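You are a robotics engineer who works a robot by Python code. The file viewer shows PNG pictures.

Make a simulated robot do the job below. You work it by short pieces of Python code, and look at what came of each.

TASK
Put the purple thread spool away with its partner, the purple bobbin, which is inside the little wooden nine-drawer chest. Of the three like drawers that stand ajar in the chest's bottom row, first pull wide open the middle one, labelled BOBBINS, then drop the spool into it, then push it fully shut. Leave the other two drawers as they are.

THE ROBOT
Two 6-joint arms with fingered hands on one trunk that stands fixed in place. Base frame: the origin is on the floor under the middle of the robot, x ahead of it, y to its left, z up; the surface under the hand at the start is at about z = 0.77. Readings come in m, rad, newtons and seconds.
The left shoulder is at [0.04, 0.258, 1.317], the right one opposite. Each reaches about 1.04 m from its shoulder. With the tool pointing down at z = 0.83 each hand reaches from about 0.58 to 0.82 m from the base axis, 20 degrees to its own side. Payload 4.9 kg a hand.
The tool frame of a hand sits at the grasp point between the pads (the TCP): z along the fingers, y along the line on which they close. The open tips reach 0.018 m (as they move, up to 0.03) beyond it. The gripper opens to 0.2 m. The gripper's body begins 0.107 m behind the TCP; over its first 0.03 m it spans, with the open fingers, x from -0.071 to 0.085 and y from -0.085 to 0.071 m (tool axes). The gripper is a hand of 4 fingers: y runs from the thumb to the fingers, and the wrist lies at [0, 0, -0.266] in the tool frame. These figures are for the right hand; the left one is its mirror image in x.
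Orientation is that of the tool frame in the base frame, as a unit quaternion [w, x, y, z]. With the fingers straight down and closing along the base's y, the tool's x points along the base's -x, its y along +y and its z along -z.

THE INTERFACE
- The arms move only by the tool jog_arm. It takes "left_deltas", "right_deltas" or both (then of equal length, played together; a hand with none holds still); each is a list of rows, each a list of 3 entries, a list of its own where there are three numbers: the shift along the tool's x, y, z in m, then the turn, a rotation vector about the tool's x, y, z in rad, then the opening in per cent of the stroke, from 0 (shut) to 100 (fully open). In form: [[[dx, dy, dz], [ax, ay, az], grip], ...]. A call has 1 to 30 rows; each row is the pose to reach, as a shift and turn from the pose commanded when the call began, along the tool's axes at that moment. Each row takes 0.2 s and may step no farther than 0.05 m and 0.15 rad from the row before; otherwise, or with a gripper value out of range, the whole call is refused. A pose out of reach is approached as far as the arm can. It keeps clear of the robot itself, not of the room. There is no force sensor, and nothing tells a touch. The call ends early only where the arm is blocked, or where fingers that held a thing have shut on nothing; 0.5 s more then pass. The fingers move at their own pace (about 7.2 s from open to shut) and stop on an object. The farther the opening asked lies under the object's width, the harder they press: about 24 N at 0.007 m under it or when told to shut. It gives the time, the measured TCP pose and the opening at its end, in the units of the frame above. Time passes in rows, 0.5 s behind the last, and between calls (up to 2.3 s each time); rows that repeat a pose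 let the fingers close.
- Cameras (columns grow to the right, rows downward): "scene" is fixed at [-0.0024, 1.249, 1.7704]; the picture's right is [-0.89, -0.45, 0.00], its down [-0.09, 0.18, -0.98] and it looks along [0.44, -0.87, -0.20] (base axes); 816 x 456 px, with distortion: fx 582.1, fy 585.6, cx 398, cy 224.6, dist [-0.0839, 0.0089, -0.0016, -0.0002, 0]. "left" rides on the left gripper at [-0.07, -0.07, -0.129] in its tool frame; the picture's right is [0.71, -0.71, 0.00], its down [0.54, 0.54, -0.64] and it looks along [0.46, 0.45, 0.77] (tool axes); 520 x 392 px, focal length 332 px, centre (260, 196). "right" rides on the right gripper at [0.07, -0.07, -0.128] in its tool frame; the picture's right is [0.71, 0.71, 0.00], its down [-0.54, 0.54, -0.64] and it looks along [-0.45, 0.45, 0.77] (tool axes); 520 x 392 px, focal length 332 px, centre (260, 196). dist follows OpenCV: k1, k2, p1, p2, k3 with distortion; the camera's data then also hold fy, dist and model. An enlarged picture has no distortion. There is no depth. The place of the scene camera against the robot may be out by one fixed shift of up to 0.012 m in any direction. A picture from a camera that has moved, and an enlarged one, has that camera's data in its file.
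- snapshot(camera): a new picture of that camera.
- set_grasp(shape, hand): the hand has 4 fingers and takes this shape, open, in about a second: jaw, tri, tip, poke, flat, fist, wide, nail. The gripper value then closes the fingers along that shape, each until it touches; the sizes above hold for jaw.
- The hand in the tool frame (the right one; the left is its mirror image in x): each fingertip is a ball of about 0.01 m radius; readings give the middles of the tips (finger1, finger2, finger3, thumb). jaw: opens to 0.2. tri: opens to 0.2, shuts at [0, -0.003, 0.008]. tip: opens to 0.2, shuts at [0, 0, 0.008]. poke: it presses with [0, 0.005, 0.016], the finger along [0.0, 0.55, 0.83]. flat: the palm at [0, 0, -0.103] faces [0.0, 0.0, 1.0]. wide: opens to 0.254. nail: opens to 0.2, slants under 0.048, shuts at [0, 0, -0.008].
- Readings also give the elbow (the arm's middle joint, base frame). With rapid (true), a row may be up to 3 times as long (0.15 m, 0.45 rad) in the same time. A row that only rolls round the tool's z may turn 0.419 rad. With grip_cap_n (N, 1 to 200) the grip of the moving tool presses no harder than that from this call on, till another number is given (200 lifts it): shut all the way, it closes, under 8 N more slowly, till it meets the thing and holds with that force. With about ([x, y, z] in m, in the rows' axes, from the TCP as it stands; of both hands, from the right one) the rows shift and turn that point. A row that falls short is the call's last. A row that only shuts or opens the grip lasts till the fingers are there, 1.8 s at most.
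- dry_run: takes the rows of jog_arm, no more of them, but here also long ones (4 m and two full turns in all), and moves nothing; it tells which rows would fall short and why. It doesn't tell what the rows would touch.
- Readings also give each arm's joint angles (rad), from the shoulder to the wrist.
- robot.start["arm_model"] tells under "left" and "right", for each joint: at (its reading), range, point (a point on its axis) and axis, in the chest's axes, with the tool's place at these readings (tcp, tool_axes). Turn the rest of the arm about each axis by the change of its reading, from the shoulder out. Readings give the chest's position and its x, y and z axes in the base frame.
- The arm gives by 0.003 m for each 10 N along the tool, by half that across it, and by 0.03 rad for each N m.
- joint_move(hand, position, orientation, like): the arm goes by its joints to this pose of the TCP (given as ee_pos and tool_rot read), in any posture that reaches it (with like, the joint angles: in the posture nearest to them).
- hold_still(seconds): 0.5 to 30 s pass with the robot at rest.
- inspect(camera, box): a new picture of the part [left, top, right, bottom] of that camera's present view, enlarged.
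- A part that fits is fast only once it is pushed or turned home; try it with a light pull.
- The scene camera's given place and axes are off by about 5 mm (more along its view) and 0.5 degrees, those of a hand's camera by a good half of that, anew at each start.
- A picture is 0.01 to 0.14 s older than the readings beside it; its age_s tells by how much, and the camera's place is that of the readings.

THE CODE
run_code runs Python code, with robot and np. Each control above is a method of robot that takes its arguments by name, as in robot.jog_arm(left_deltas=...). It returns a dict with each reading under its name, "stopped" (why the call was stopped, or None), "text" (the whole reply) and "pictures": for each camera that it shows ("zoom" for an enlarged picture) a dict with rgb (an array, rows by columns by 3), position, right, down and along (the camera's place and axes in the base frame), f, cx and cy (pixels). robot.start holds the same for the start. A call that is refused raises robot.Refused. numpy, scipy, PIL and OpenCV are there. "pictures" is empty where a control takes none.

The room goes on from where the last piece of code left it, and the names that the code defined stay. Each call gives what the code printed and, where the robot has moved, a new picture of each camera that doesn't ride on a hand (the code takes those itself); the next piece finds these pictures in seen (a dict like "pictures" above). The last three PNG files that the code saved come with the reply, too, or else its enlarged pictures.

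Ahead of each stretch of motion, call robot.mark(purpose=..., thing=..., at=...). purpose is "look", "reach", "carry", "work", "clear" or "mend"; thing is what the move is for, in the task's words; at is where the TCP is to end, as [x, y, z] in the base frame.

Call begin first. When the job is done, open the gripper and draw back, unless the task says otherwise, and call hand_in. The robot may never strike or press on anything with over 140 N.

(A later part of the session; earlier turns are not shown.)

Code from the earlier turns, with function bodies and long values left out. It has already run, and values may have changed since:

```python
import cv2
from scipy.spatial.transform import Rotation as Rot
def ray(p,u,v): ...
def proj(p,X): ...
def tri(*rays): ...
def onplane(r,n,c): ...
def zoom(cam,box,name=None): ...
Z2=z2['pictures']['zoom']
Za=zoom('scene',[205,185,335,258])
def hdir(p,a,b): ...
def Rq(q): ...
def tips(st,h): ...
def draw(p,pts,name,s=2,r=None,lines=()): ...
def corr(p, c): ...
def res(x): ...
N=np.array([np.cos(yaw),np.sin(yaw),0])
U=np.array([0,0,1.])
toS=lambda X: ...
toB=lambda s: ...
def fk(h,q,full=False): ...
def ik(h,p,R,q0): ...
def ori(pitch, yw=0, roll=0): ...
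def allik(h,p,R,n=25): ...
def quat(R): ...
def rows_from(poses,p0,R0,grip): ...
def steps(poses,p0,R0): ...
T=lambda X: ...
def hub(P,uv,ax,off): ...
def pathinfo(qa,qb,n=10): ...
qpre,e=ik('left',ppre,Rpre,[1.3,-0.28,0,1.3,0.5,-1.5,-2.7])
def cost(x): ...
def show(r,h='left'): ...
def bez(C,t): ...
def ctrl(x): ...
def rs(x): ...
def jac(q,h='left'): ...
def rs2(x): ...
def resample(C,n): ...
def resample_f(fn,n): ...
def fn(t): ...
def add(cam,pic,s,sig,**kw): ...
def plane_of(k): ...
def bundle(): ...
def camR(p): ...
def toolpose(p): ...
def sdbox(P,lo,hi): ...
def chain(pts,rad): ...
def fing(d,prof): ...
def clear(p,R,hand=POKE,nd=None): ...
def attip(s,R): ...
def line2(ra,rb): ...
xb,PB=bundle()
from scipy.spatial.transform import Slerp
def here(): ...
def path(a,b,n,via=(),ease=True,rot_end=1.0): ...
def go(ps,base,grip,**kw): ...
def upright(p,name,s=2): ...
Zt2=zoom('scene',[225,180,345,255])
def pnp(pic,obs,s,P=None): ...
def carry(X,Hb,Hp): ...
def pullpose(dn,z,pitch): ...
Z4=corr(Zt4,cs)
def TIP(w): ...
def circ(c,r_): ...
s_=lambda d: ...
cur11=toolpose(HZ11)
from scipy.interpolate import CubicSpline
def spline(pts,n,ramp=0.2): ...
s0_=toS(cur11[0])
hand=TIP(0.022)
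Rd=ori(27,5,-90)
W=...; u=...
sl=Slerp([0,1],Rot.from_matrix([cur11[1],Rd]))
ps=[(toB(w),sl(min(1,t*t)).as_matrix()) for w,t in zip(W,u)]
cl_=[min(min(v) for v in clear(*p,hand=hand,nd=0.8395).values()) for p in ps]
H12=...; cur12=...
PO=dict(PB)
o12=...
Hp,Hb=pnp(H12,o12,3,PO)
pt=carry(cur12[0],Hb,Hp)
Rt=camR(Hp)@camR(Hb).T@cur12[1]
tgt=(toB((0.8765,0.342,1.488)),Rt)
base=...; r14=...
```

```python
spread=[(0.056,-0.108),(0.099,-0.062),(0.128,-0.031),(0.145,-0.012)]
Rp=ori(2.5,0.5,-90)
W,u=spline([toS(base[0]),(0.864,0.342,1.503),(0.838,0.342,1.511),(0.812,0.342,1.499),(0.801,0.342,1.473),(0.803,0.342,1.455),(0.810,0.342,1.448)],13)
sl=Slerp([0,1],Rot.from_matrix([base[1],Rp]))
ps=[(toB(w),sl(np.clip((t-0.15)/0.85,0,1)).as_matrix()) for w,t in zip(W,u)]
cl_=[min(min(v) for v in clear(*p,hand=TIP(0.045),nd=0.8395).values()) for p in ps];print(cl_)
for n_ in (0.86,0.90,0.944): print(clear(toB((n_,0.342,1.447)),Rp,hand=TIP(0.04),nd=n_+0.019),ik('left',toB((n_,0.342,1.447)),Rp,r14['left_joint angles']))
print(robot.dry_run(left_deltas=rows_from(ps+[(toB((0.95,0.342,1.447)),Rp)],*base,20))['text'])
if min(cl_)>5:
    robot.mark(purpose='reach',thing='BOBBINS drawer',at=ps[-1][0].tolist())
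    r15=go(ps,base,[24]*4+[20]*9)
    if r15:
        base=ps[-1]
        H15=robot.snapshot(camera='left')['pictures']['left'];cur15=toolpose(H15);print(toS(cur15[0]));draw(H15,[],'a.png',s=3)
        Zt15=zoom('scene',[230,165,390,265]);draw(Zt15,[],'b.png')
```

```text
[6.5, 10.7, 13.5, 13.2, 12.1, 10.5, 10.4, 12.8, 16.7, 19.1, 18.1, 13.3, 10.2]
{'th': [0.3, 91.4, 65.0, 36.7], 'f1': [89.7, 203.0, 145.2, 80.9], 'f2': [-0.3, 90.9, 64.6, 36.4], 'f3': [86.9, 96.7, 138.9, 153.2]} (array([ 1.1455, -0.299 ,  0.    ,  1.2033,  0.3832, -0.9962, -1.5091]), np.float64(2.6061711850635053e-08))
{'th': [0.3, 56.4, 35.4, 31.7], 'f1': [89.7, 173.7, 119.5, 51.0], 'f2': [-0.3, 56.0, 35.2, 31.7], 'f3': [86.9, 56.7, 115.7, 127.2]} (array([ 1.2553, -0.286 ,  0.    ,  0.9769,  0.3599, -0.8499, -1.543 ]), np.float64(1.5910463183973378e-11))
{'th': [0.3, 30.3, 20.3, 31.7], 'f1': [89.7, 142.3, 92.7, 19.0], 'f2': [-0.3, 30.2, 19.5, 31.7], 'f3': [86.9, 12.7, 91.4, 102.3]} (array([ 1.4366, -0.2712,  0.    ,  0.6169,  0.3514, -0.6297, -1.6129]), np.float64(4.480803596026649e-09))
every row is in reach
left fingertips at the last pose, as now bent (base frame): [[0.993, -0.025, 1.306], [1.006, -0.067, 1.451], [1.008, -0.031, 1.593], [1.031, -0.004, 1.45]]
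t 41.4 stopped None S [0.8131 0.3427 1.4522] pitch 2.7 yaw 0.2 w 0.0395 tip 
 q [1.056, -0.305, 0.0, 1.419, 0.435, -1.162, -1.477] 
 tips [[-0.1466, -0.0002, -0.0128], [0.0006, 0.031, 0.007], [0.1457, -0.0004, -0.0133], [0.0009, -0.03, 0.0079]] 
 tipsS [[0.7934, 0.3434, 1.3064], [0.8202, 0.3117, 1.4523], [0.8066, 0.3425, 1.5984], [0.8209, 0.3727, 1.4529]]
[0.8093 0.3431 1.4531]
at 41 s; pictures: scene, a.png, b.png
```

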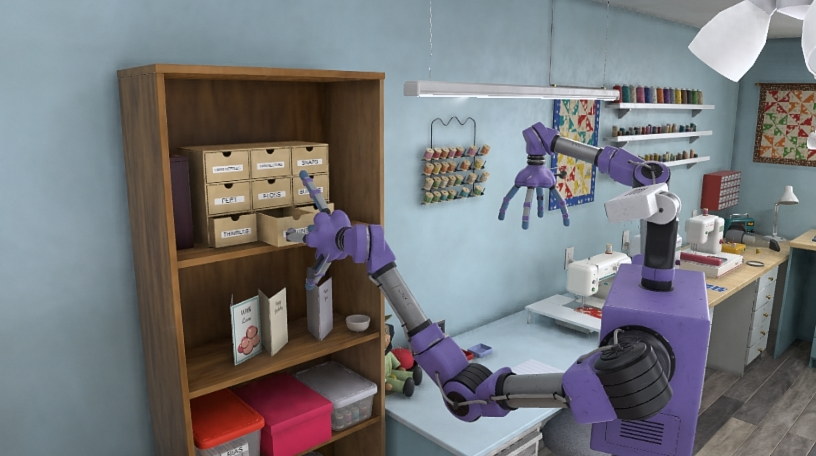

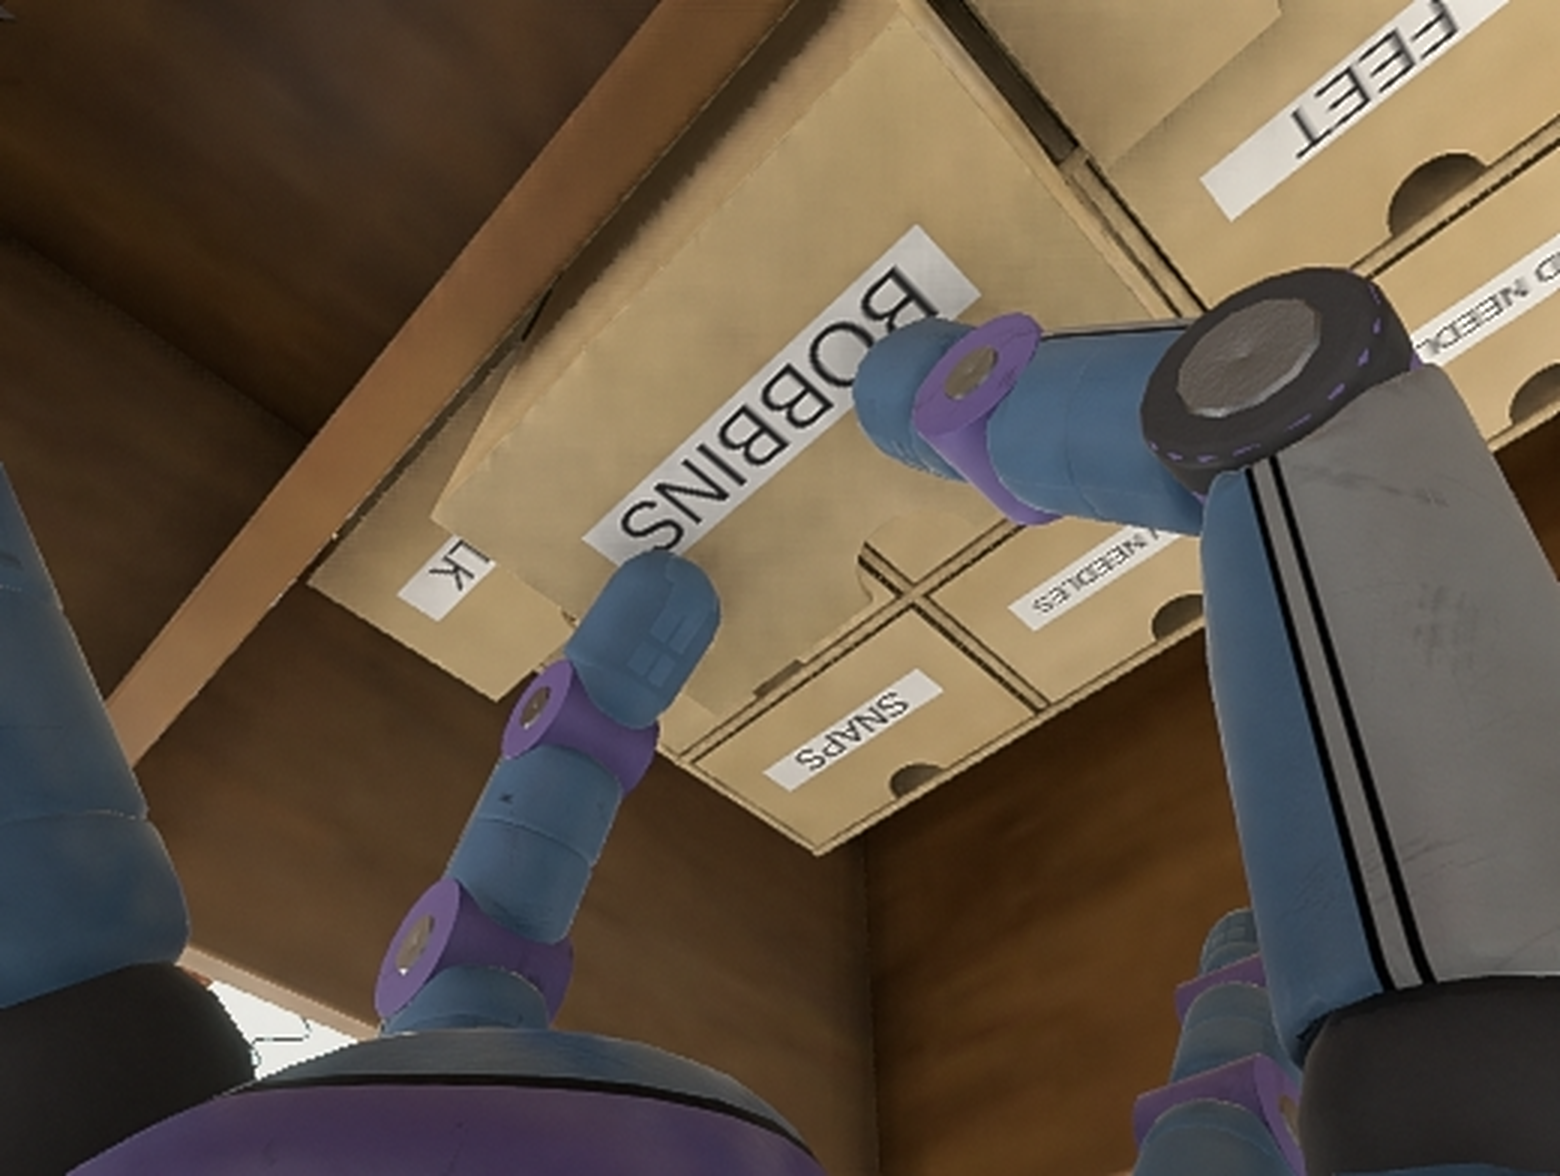

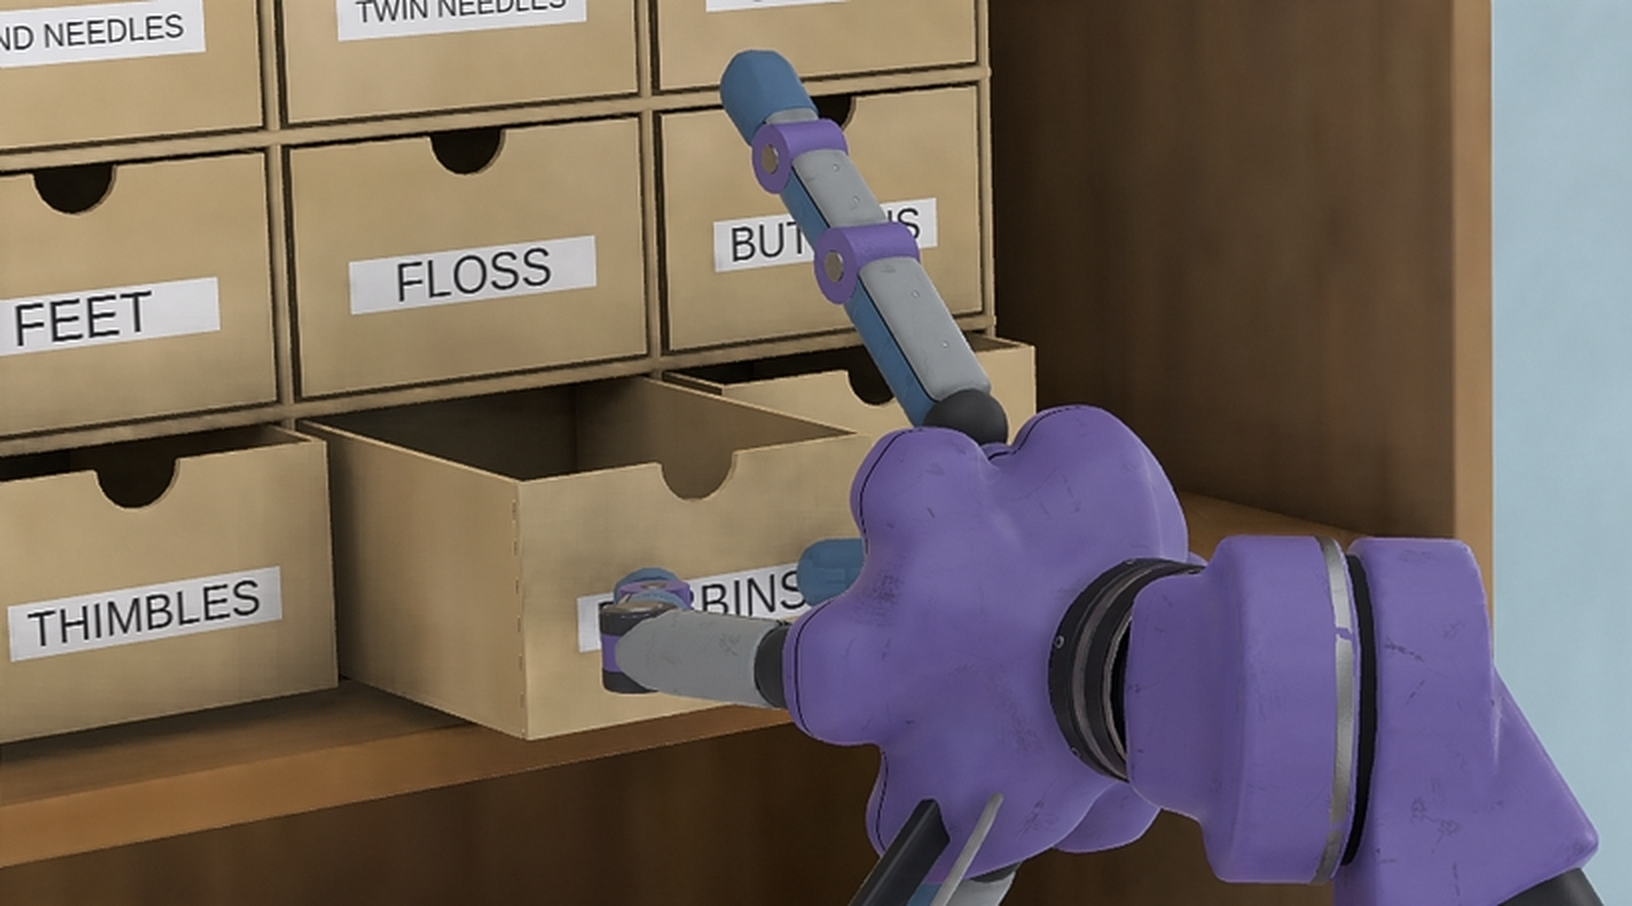

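```python
tgt=(toB((0.9435,0.3415,1.447)),Rp)
ps=path(base,tgt,14)
robot.mark(purpose='work',thing='BOBBINS drawer',at=tgt[0].tolist())
r16=go(ps,base,20)
if r16:
    base=tgt
    H16=robot.snapshot(camera='left')['pictures']['left'];cur16=toolpose(H16);print(toS(cur16[0]));draw(H16,[],'a.png',s=3)
    Zt16=zoom('scene',[225,180,345,255]);draw(Zt16,[],'b.png')
    for n_ in (0.958,0.962): print(proj(Z4,[toB((n_,0.402,1.4847)),toB((n_,0.3552,1.4847)),toB((n_,0.3293,1.4847))])*2)
```

```text
t 44.6 stopped None S [0.9443 0.3413 1.4491] pitch 2.8 yaw 0.0 w 0.0397 tip 
 q [1.45, -0.267, 0.0, 0.602, 0.372, -0.634, -1.628] 
 tips [[-0.1466, -0.0002, -0.0128], [0.0006, 0.031, 0.007], [0.1457, -0.0004, -0.0133], [0.0009, -0.03, 0.0079]] 
 tipsS [[0.9244, 0.342, 1.3033], [0.9513, 0.3103, 1.4492], [0.938, 0.3411, 1.5953], [0.9522, 0.3713, 1.4497]]
[0.9424 0.3386 1.45  ]
[[448.6141 386.8156]
 [632.2698 362.5595]
 [730.9152 349.5311]]
[[439.8631 384.3699]
 [623.3574 360.204 ]
 [721.9215 347.2232]]
at 45 s; pictures: scene, a.png, b.png
```

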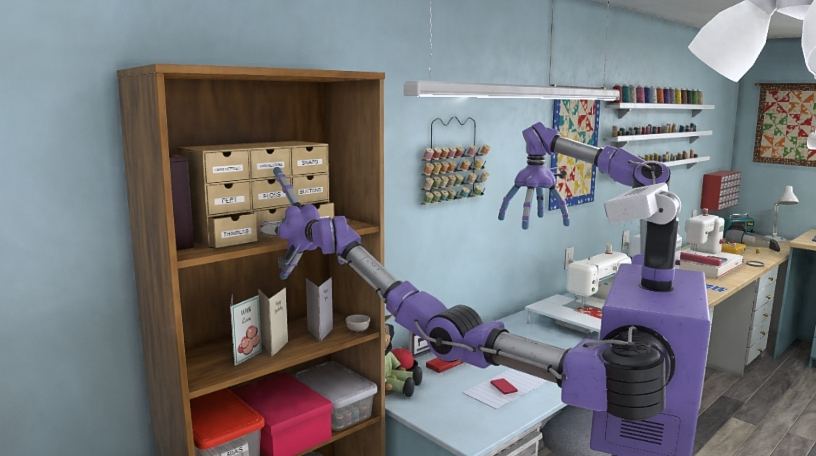

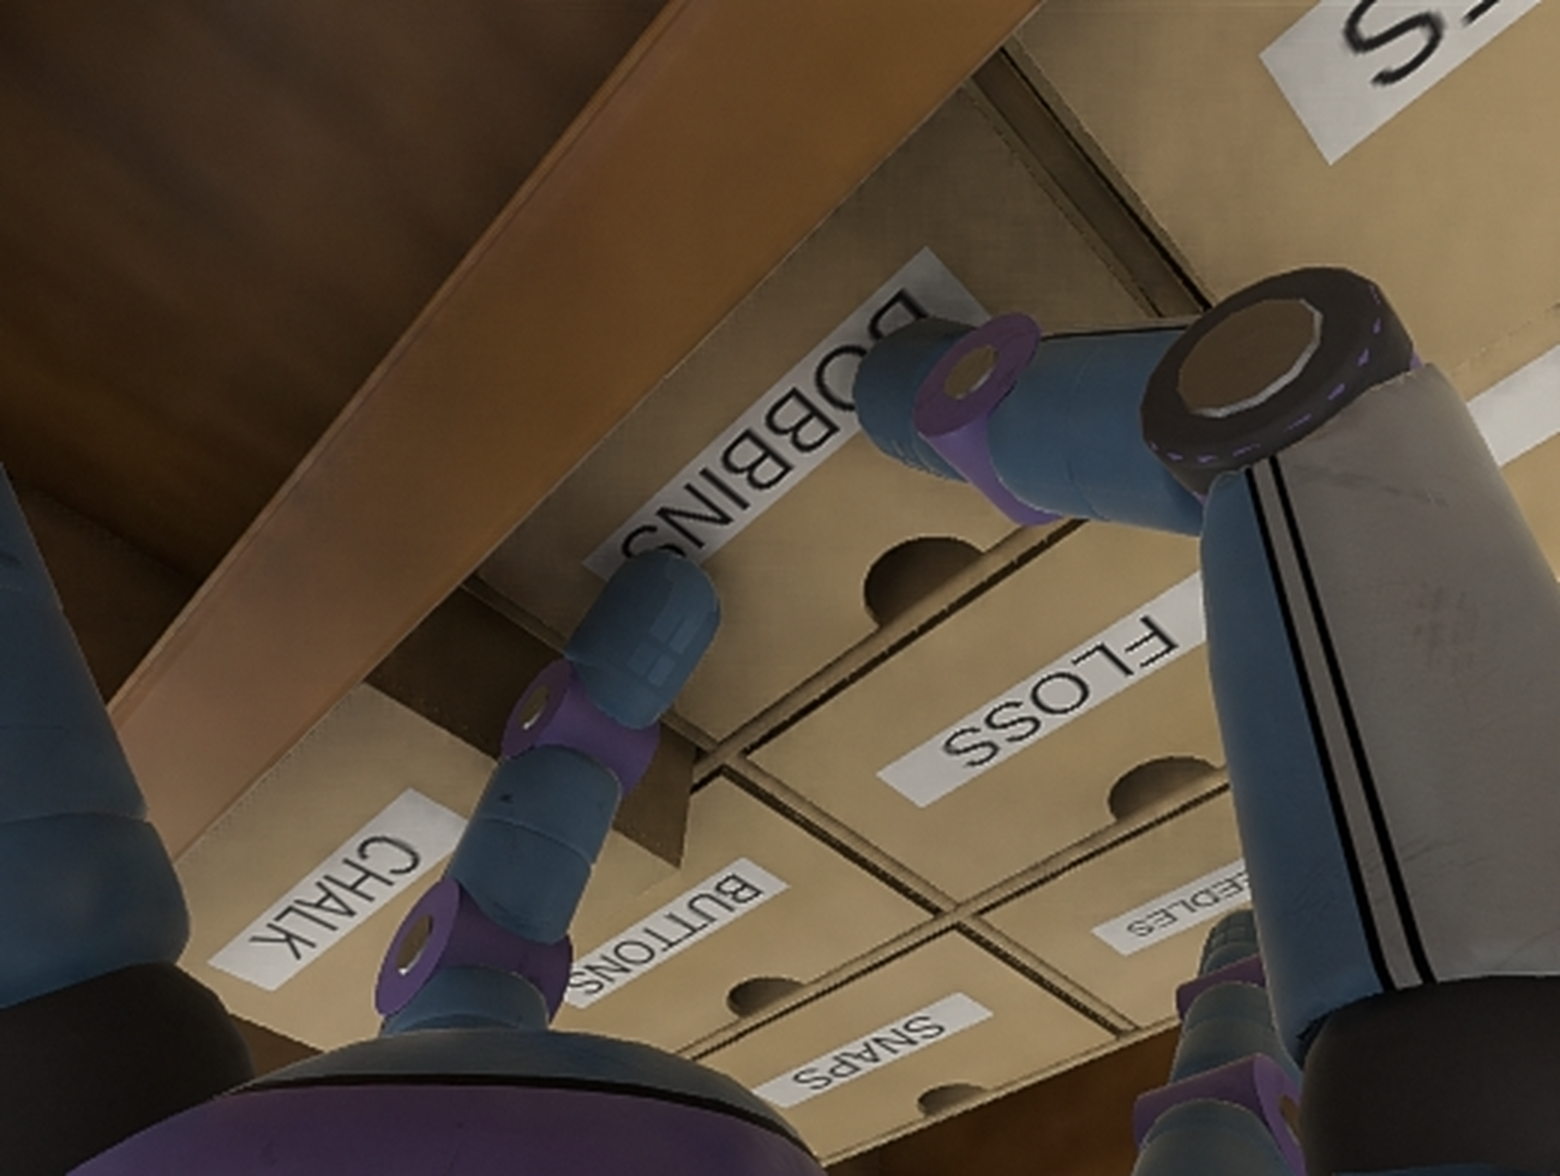

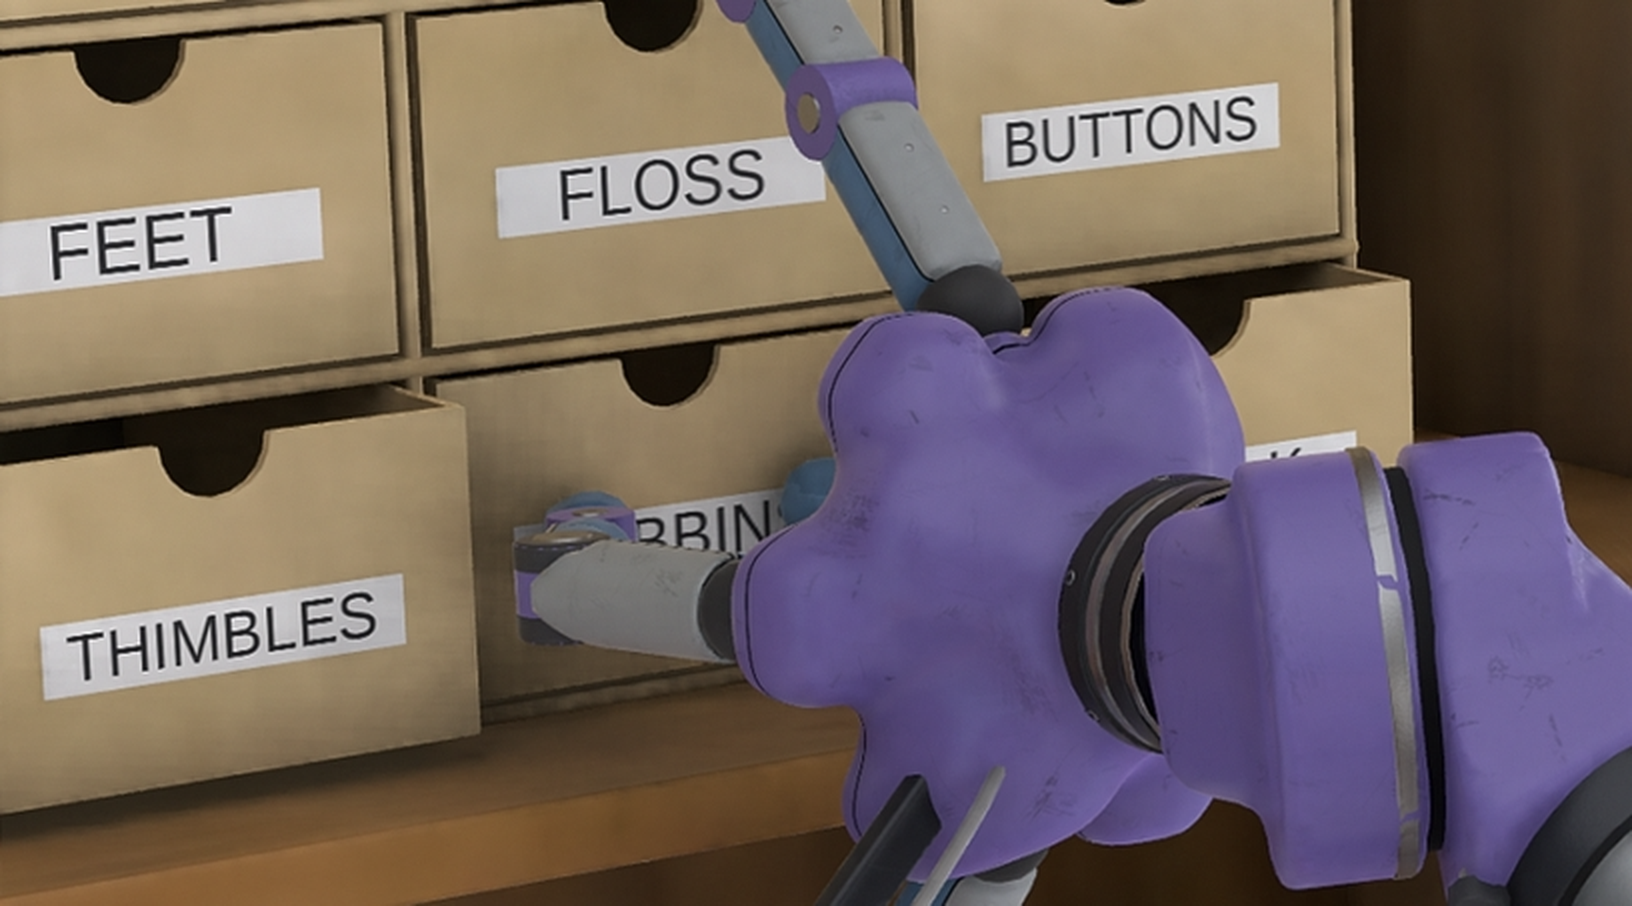

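```python
tgt=(base[0]+N*0.003,base[1])
robot.mark(purpose='work',thing='BOBBINS drawer',at=tgt[0].tolist())
r17=go(path(base,tgt,2),base,20)
if r17:
    base=tgt
    Zt17=zoom('scene',[225,180,345,255]);draw(Zt17,[],'b.png')
    g=lambda z:cv2.cvtColor(z['rgb'],cv2.COLOR_RGB2GRAY).astype(np.float32)
    def shift(a,b,box):
        x0,y0,x1,y1=box;w=cv2.createHanningWindow((x1-x0,y1-y0),cv2.CV_32F);return np.round(cv2.phaseCorrelate(g(a)[y0:y1,x0:x1].copy(),g(b)[y0:y1,x0:x1].copy(),w)[0],2)
    print('bobbins notch',shift(Zt16,Zt17,(295,178,375,218)),'floss',shift(Zt2,Zt17,(235,70,375,130)),'thimbles',shift(Zt2,Zt17,(10,280,210,360)),'px; 1.1 px per mm')
```

```text
t 45.5 stopped None S [0.9455 0.3418 1.4514] pitch 2.6 yaw -0.1 w 0.0406 tip 
 q [1.463, -0.267, 0.0, 0.579, 0.375, -0.62, -1.639] 
 tips [[-0.1466, -0.0002, -0.0128], [-0.0001, 0.0294, 0.0077], [0.1457, -0.0004, -0.0133], [0.0009, -0.03, 0.0079]] 
 tipsS [[0.926, 0.3428, 1.3055], [0.9531, 0.3123, 1.4508], [0.9389, 0.3413, 1.5976], [0.9535, 0.3717, 1.4521]]
bobbins notch [-0.54  0.1 ] floss [-0.06 -0.03] thimbles [-0.1  -0.05] px; 1.1 px per mm
at 46 s; pictures: scene, b.png
```

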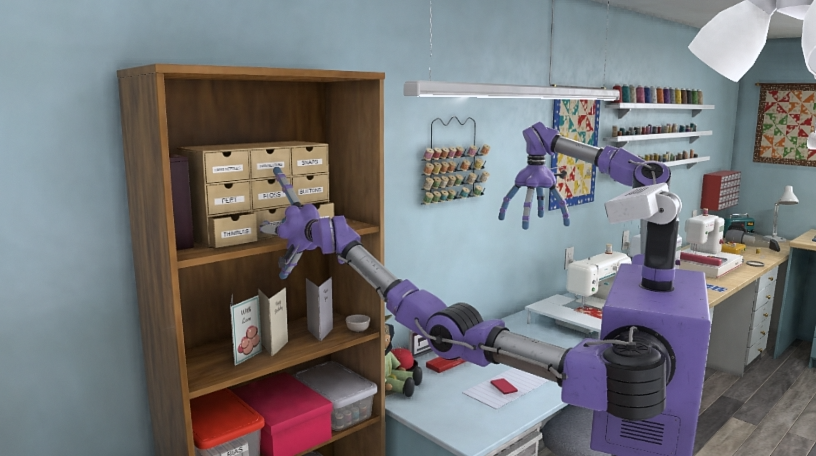

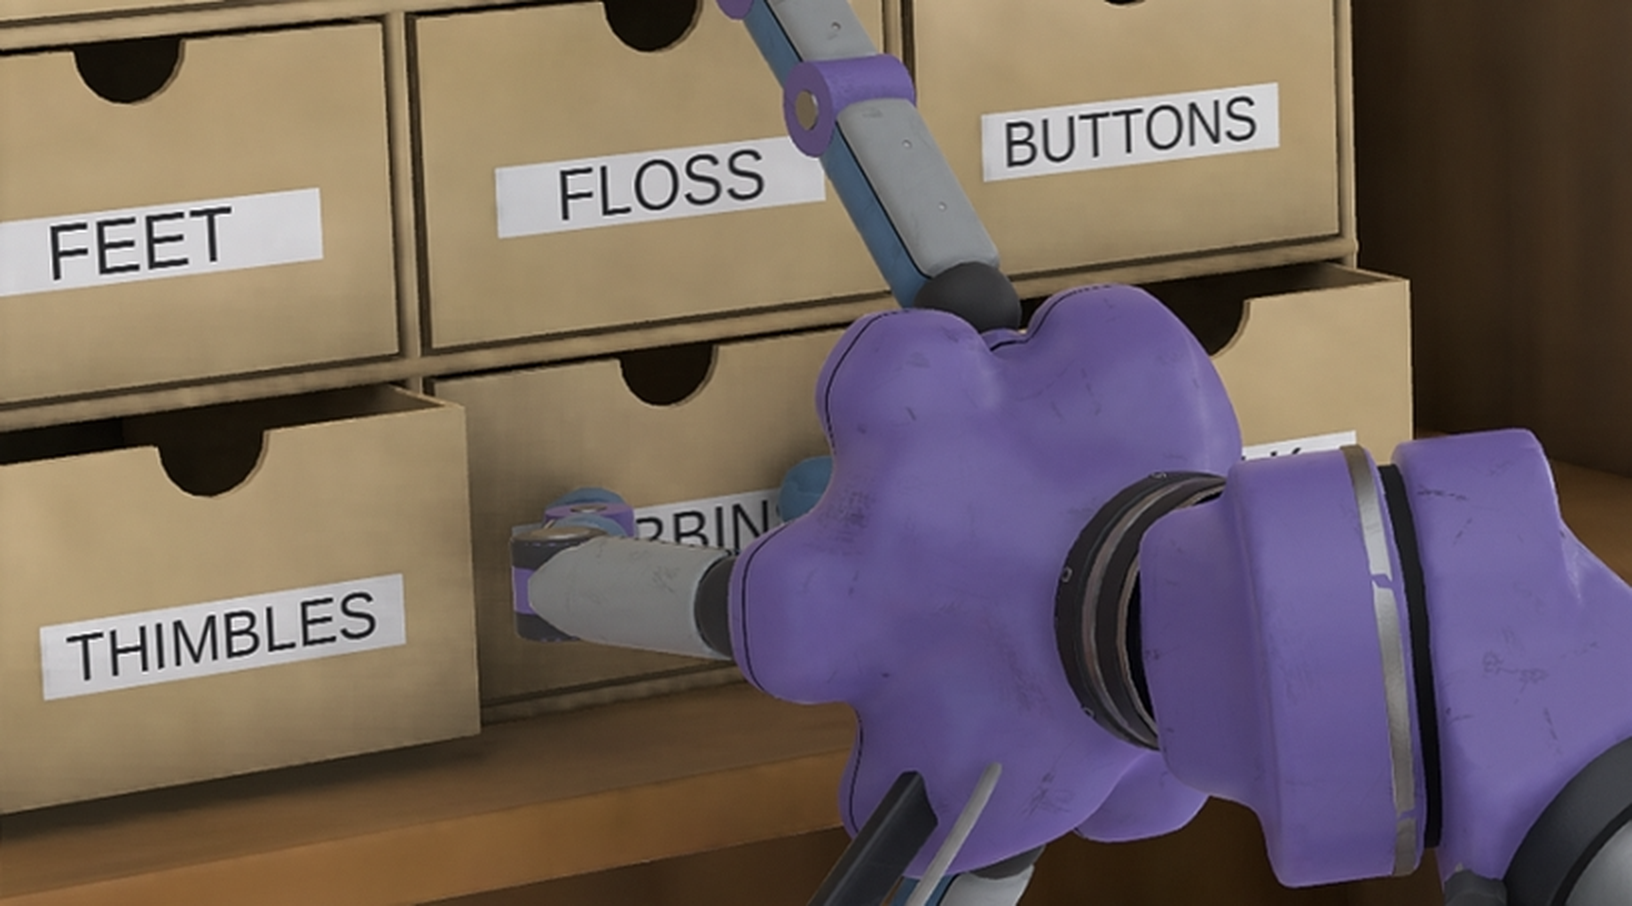

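```python
tgt=(toB((0.73,0.355,1.43)),base[1])
ps=path(base,tgt,14,via=[toB((0.82,0.3415,1.447))])
grip=[20 if toS(p)[0]>0.87 else 100 for p,_ in ps];print(grip)
robot.mark(purpose='clear',thing='BOBBINS drawer',at=tgt[0].tolist())
r18=go(ps,base,grip)
Ze=zoom('scene',[205,185,335,258]);draw(Ze,[],'a.png')
Zf=zoom('scene',[180,265,390,405]);draw(Zf,[],'b.png')
He=robot.snapshot(camera='left')['pictures']['left'];upright(He,'c.png')
print('thimbles',shift(Za,Ze,(90,255,300,340)),'chalk',shift(Za,Ze,(660,115,740,165)),'floss',shift(Za,Ze,(330,30,515,100)),'card',shift(Z2,Zf,(245,130,335,260)))
```

```text
[20, 20, 20, 20, 100, 100, 100, 100, 100, 100, 100, 100, 100, 100]
t 48.8 stopped None S [0.7308 0.3565 1.4353] pitch 2.8 yaw 0.2 w 0.1993 tip 
 q [0.894, -0.291, 0.0, 1.735, 0.532, -1.363, -1.438] 
 tips [[-0.1466, -0.0002, -0.0128], [0.0002, 0.1086, 0.009], [0.1457, -0.0004, -0.0133], [-0.0003, -0.1082, 0.0081]] 
 tipsS [[0.7109, 0.3572, 1.2895], [0.7401, 0.2479, 1.4347], [0.7245, 0.3563, 1.5815], [0.7386, 0.4647, 1.435]]
thimbles [-0.1  -0.05] chalk [-0.06  0.01] floss [-0.05 -0.05] card [0.   0.52]
at 49 s; pictures: scene, a.png, b.png, c.png
```

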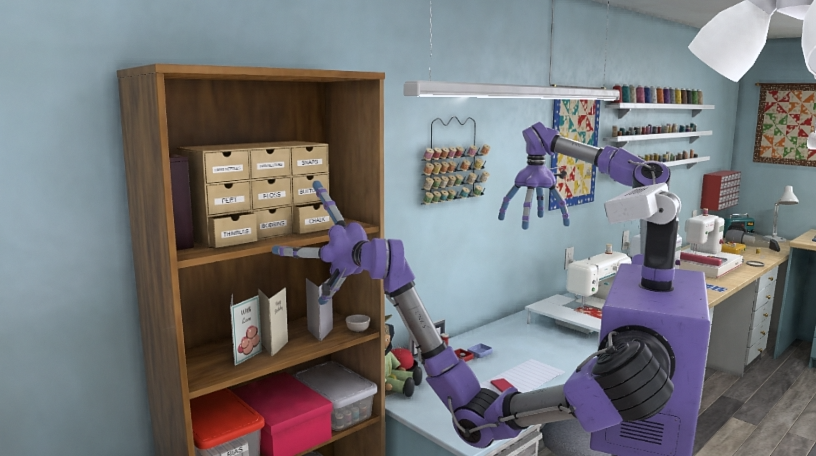

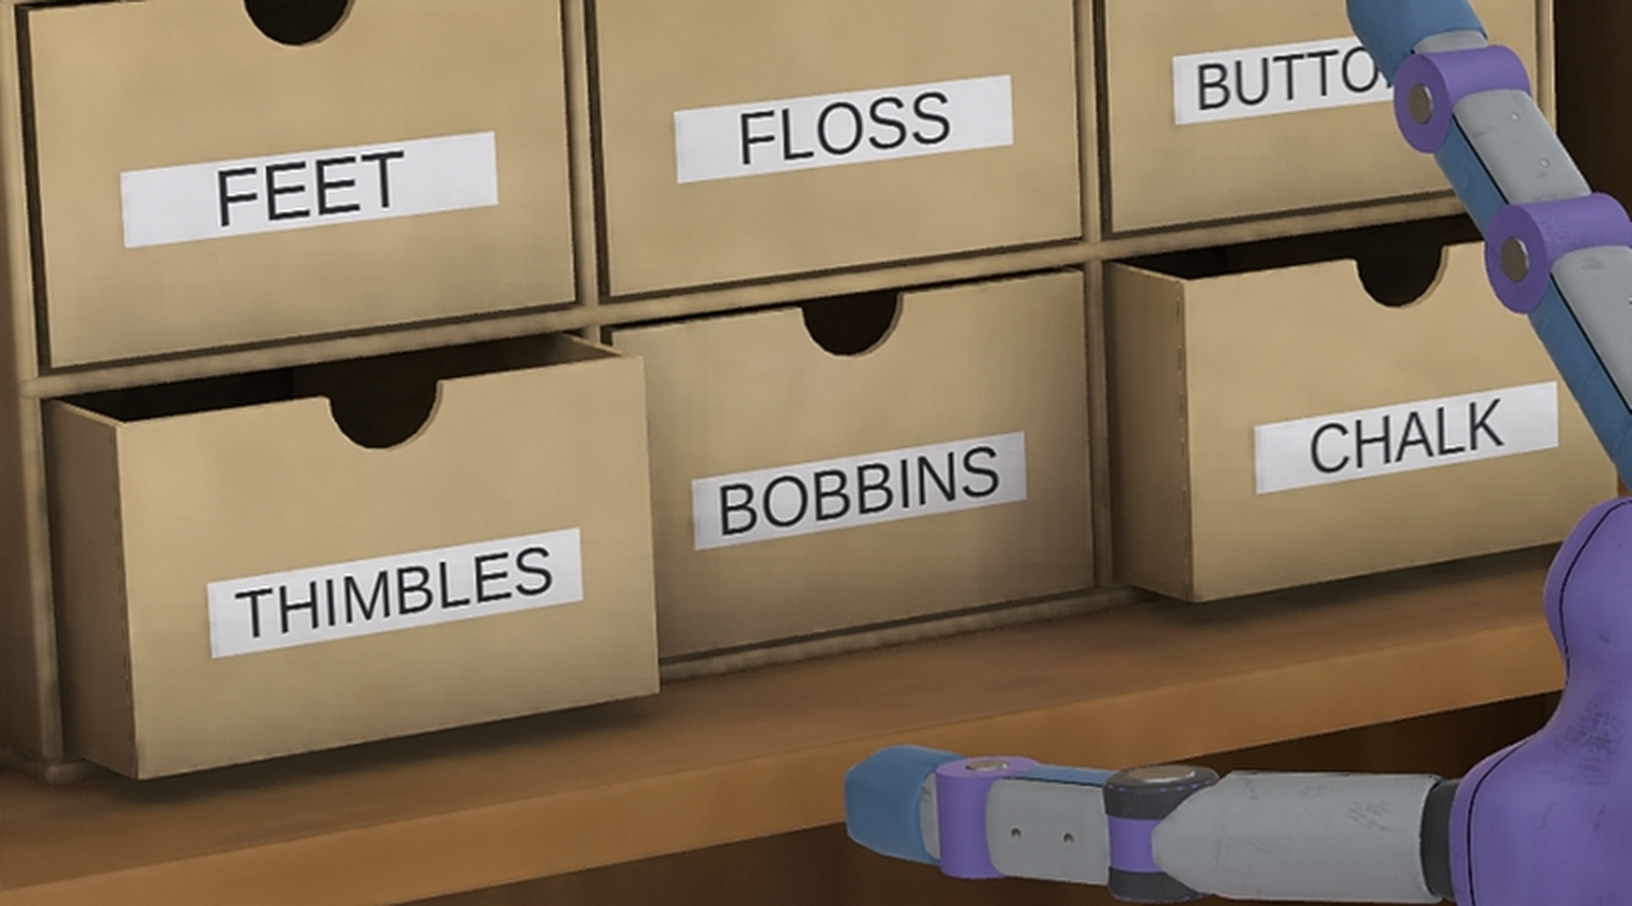

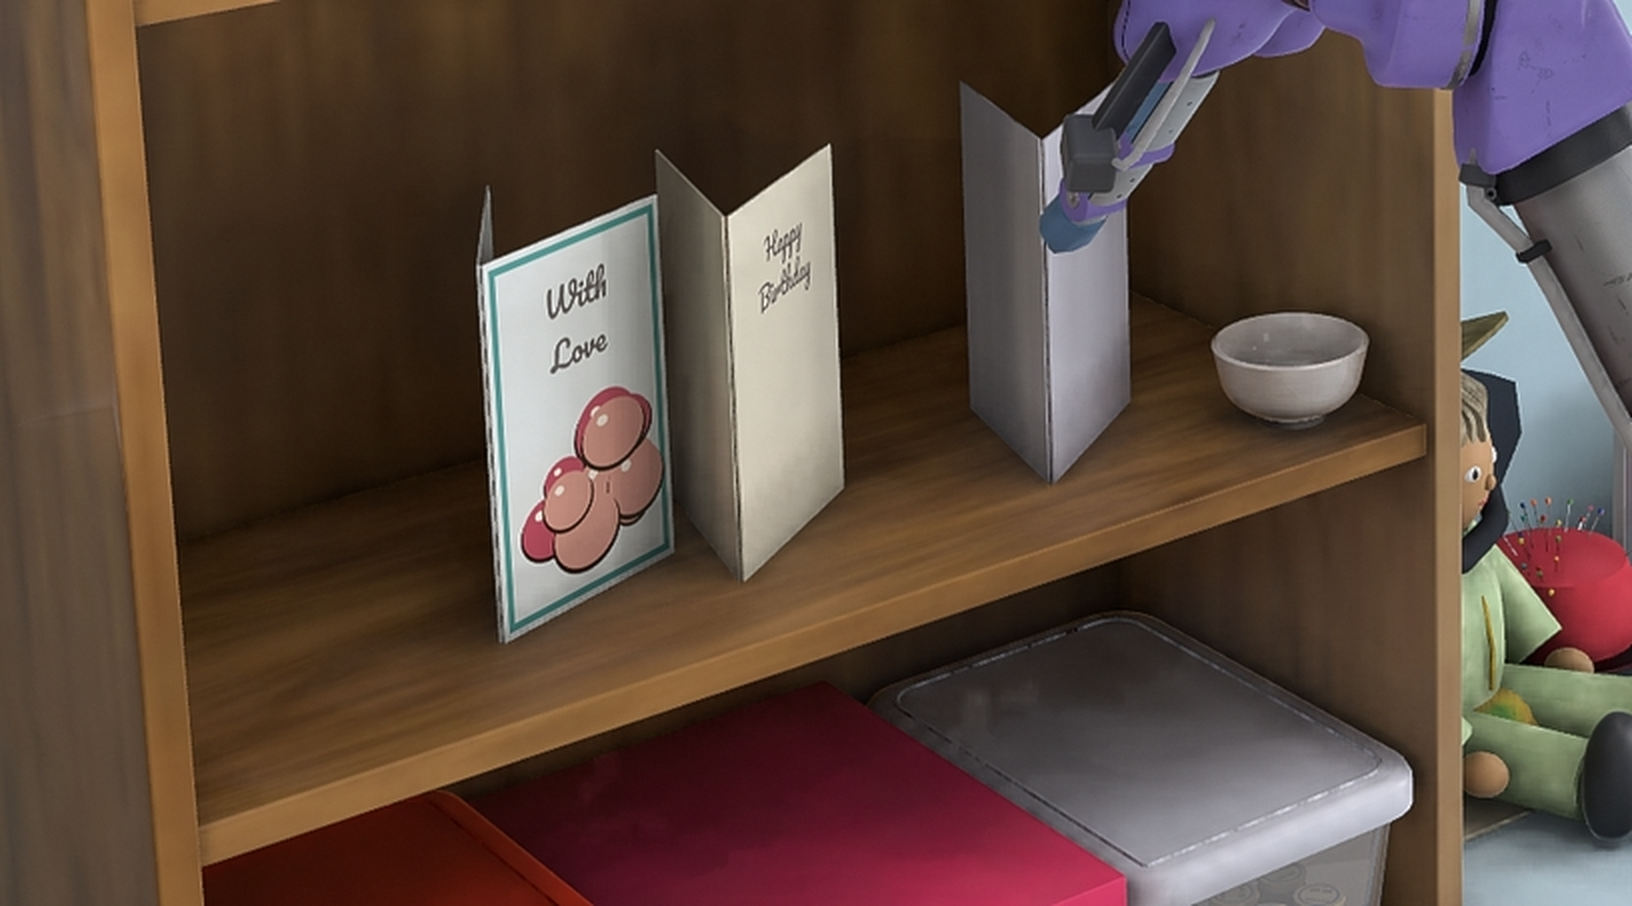

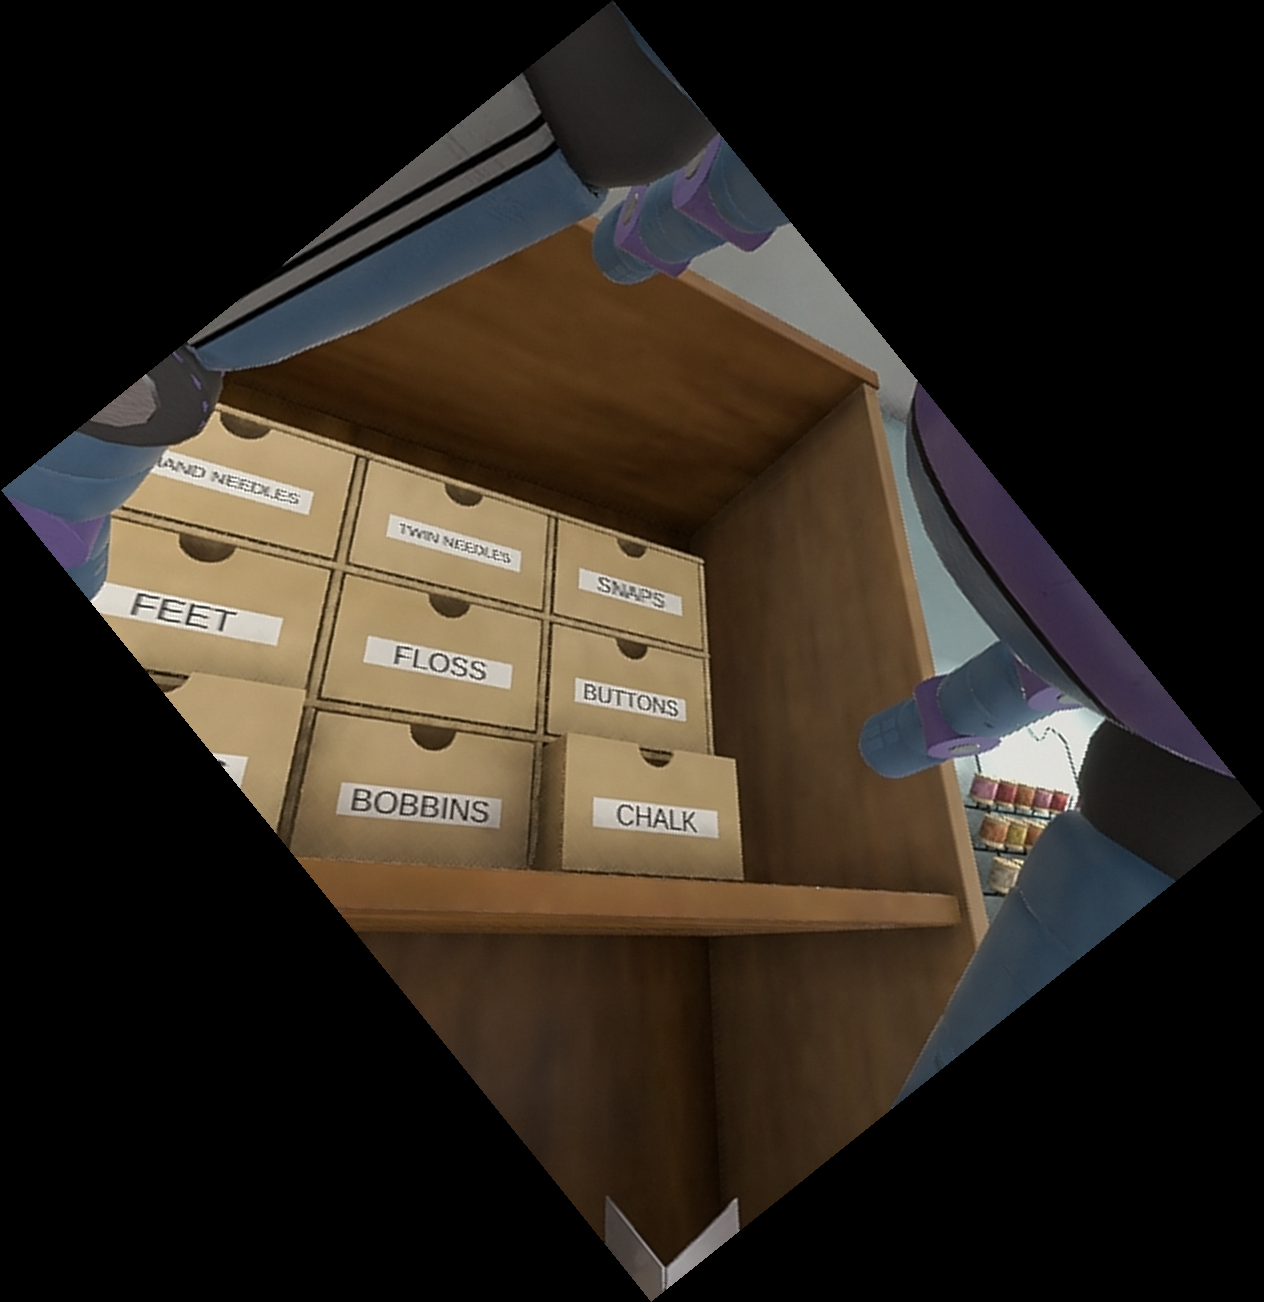

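Request:
hand_in()

```text
Handed in.
```

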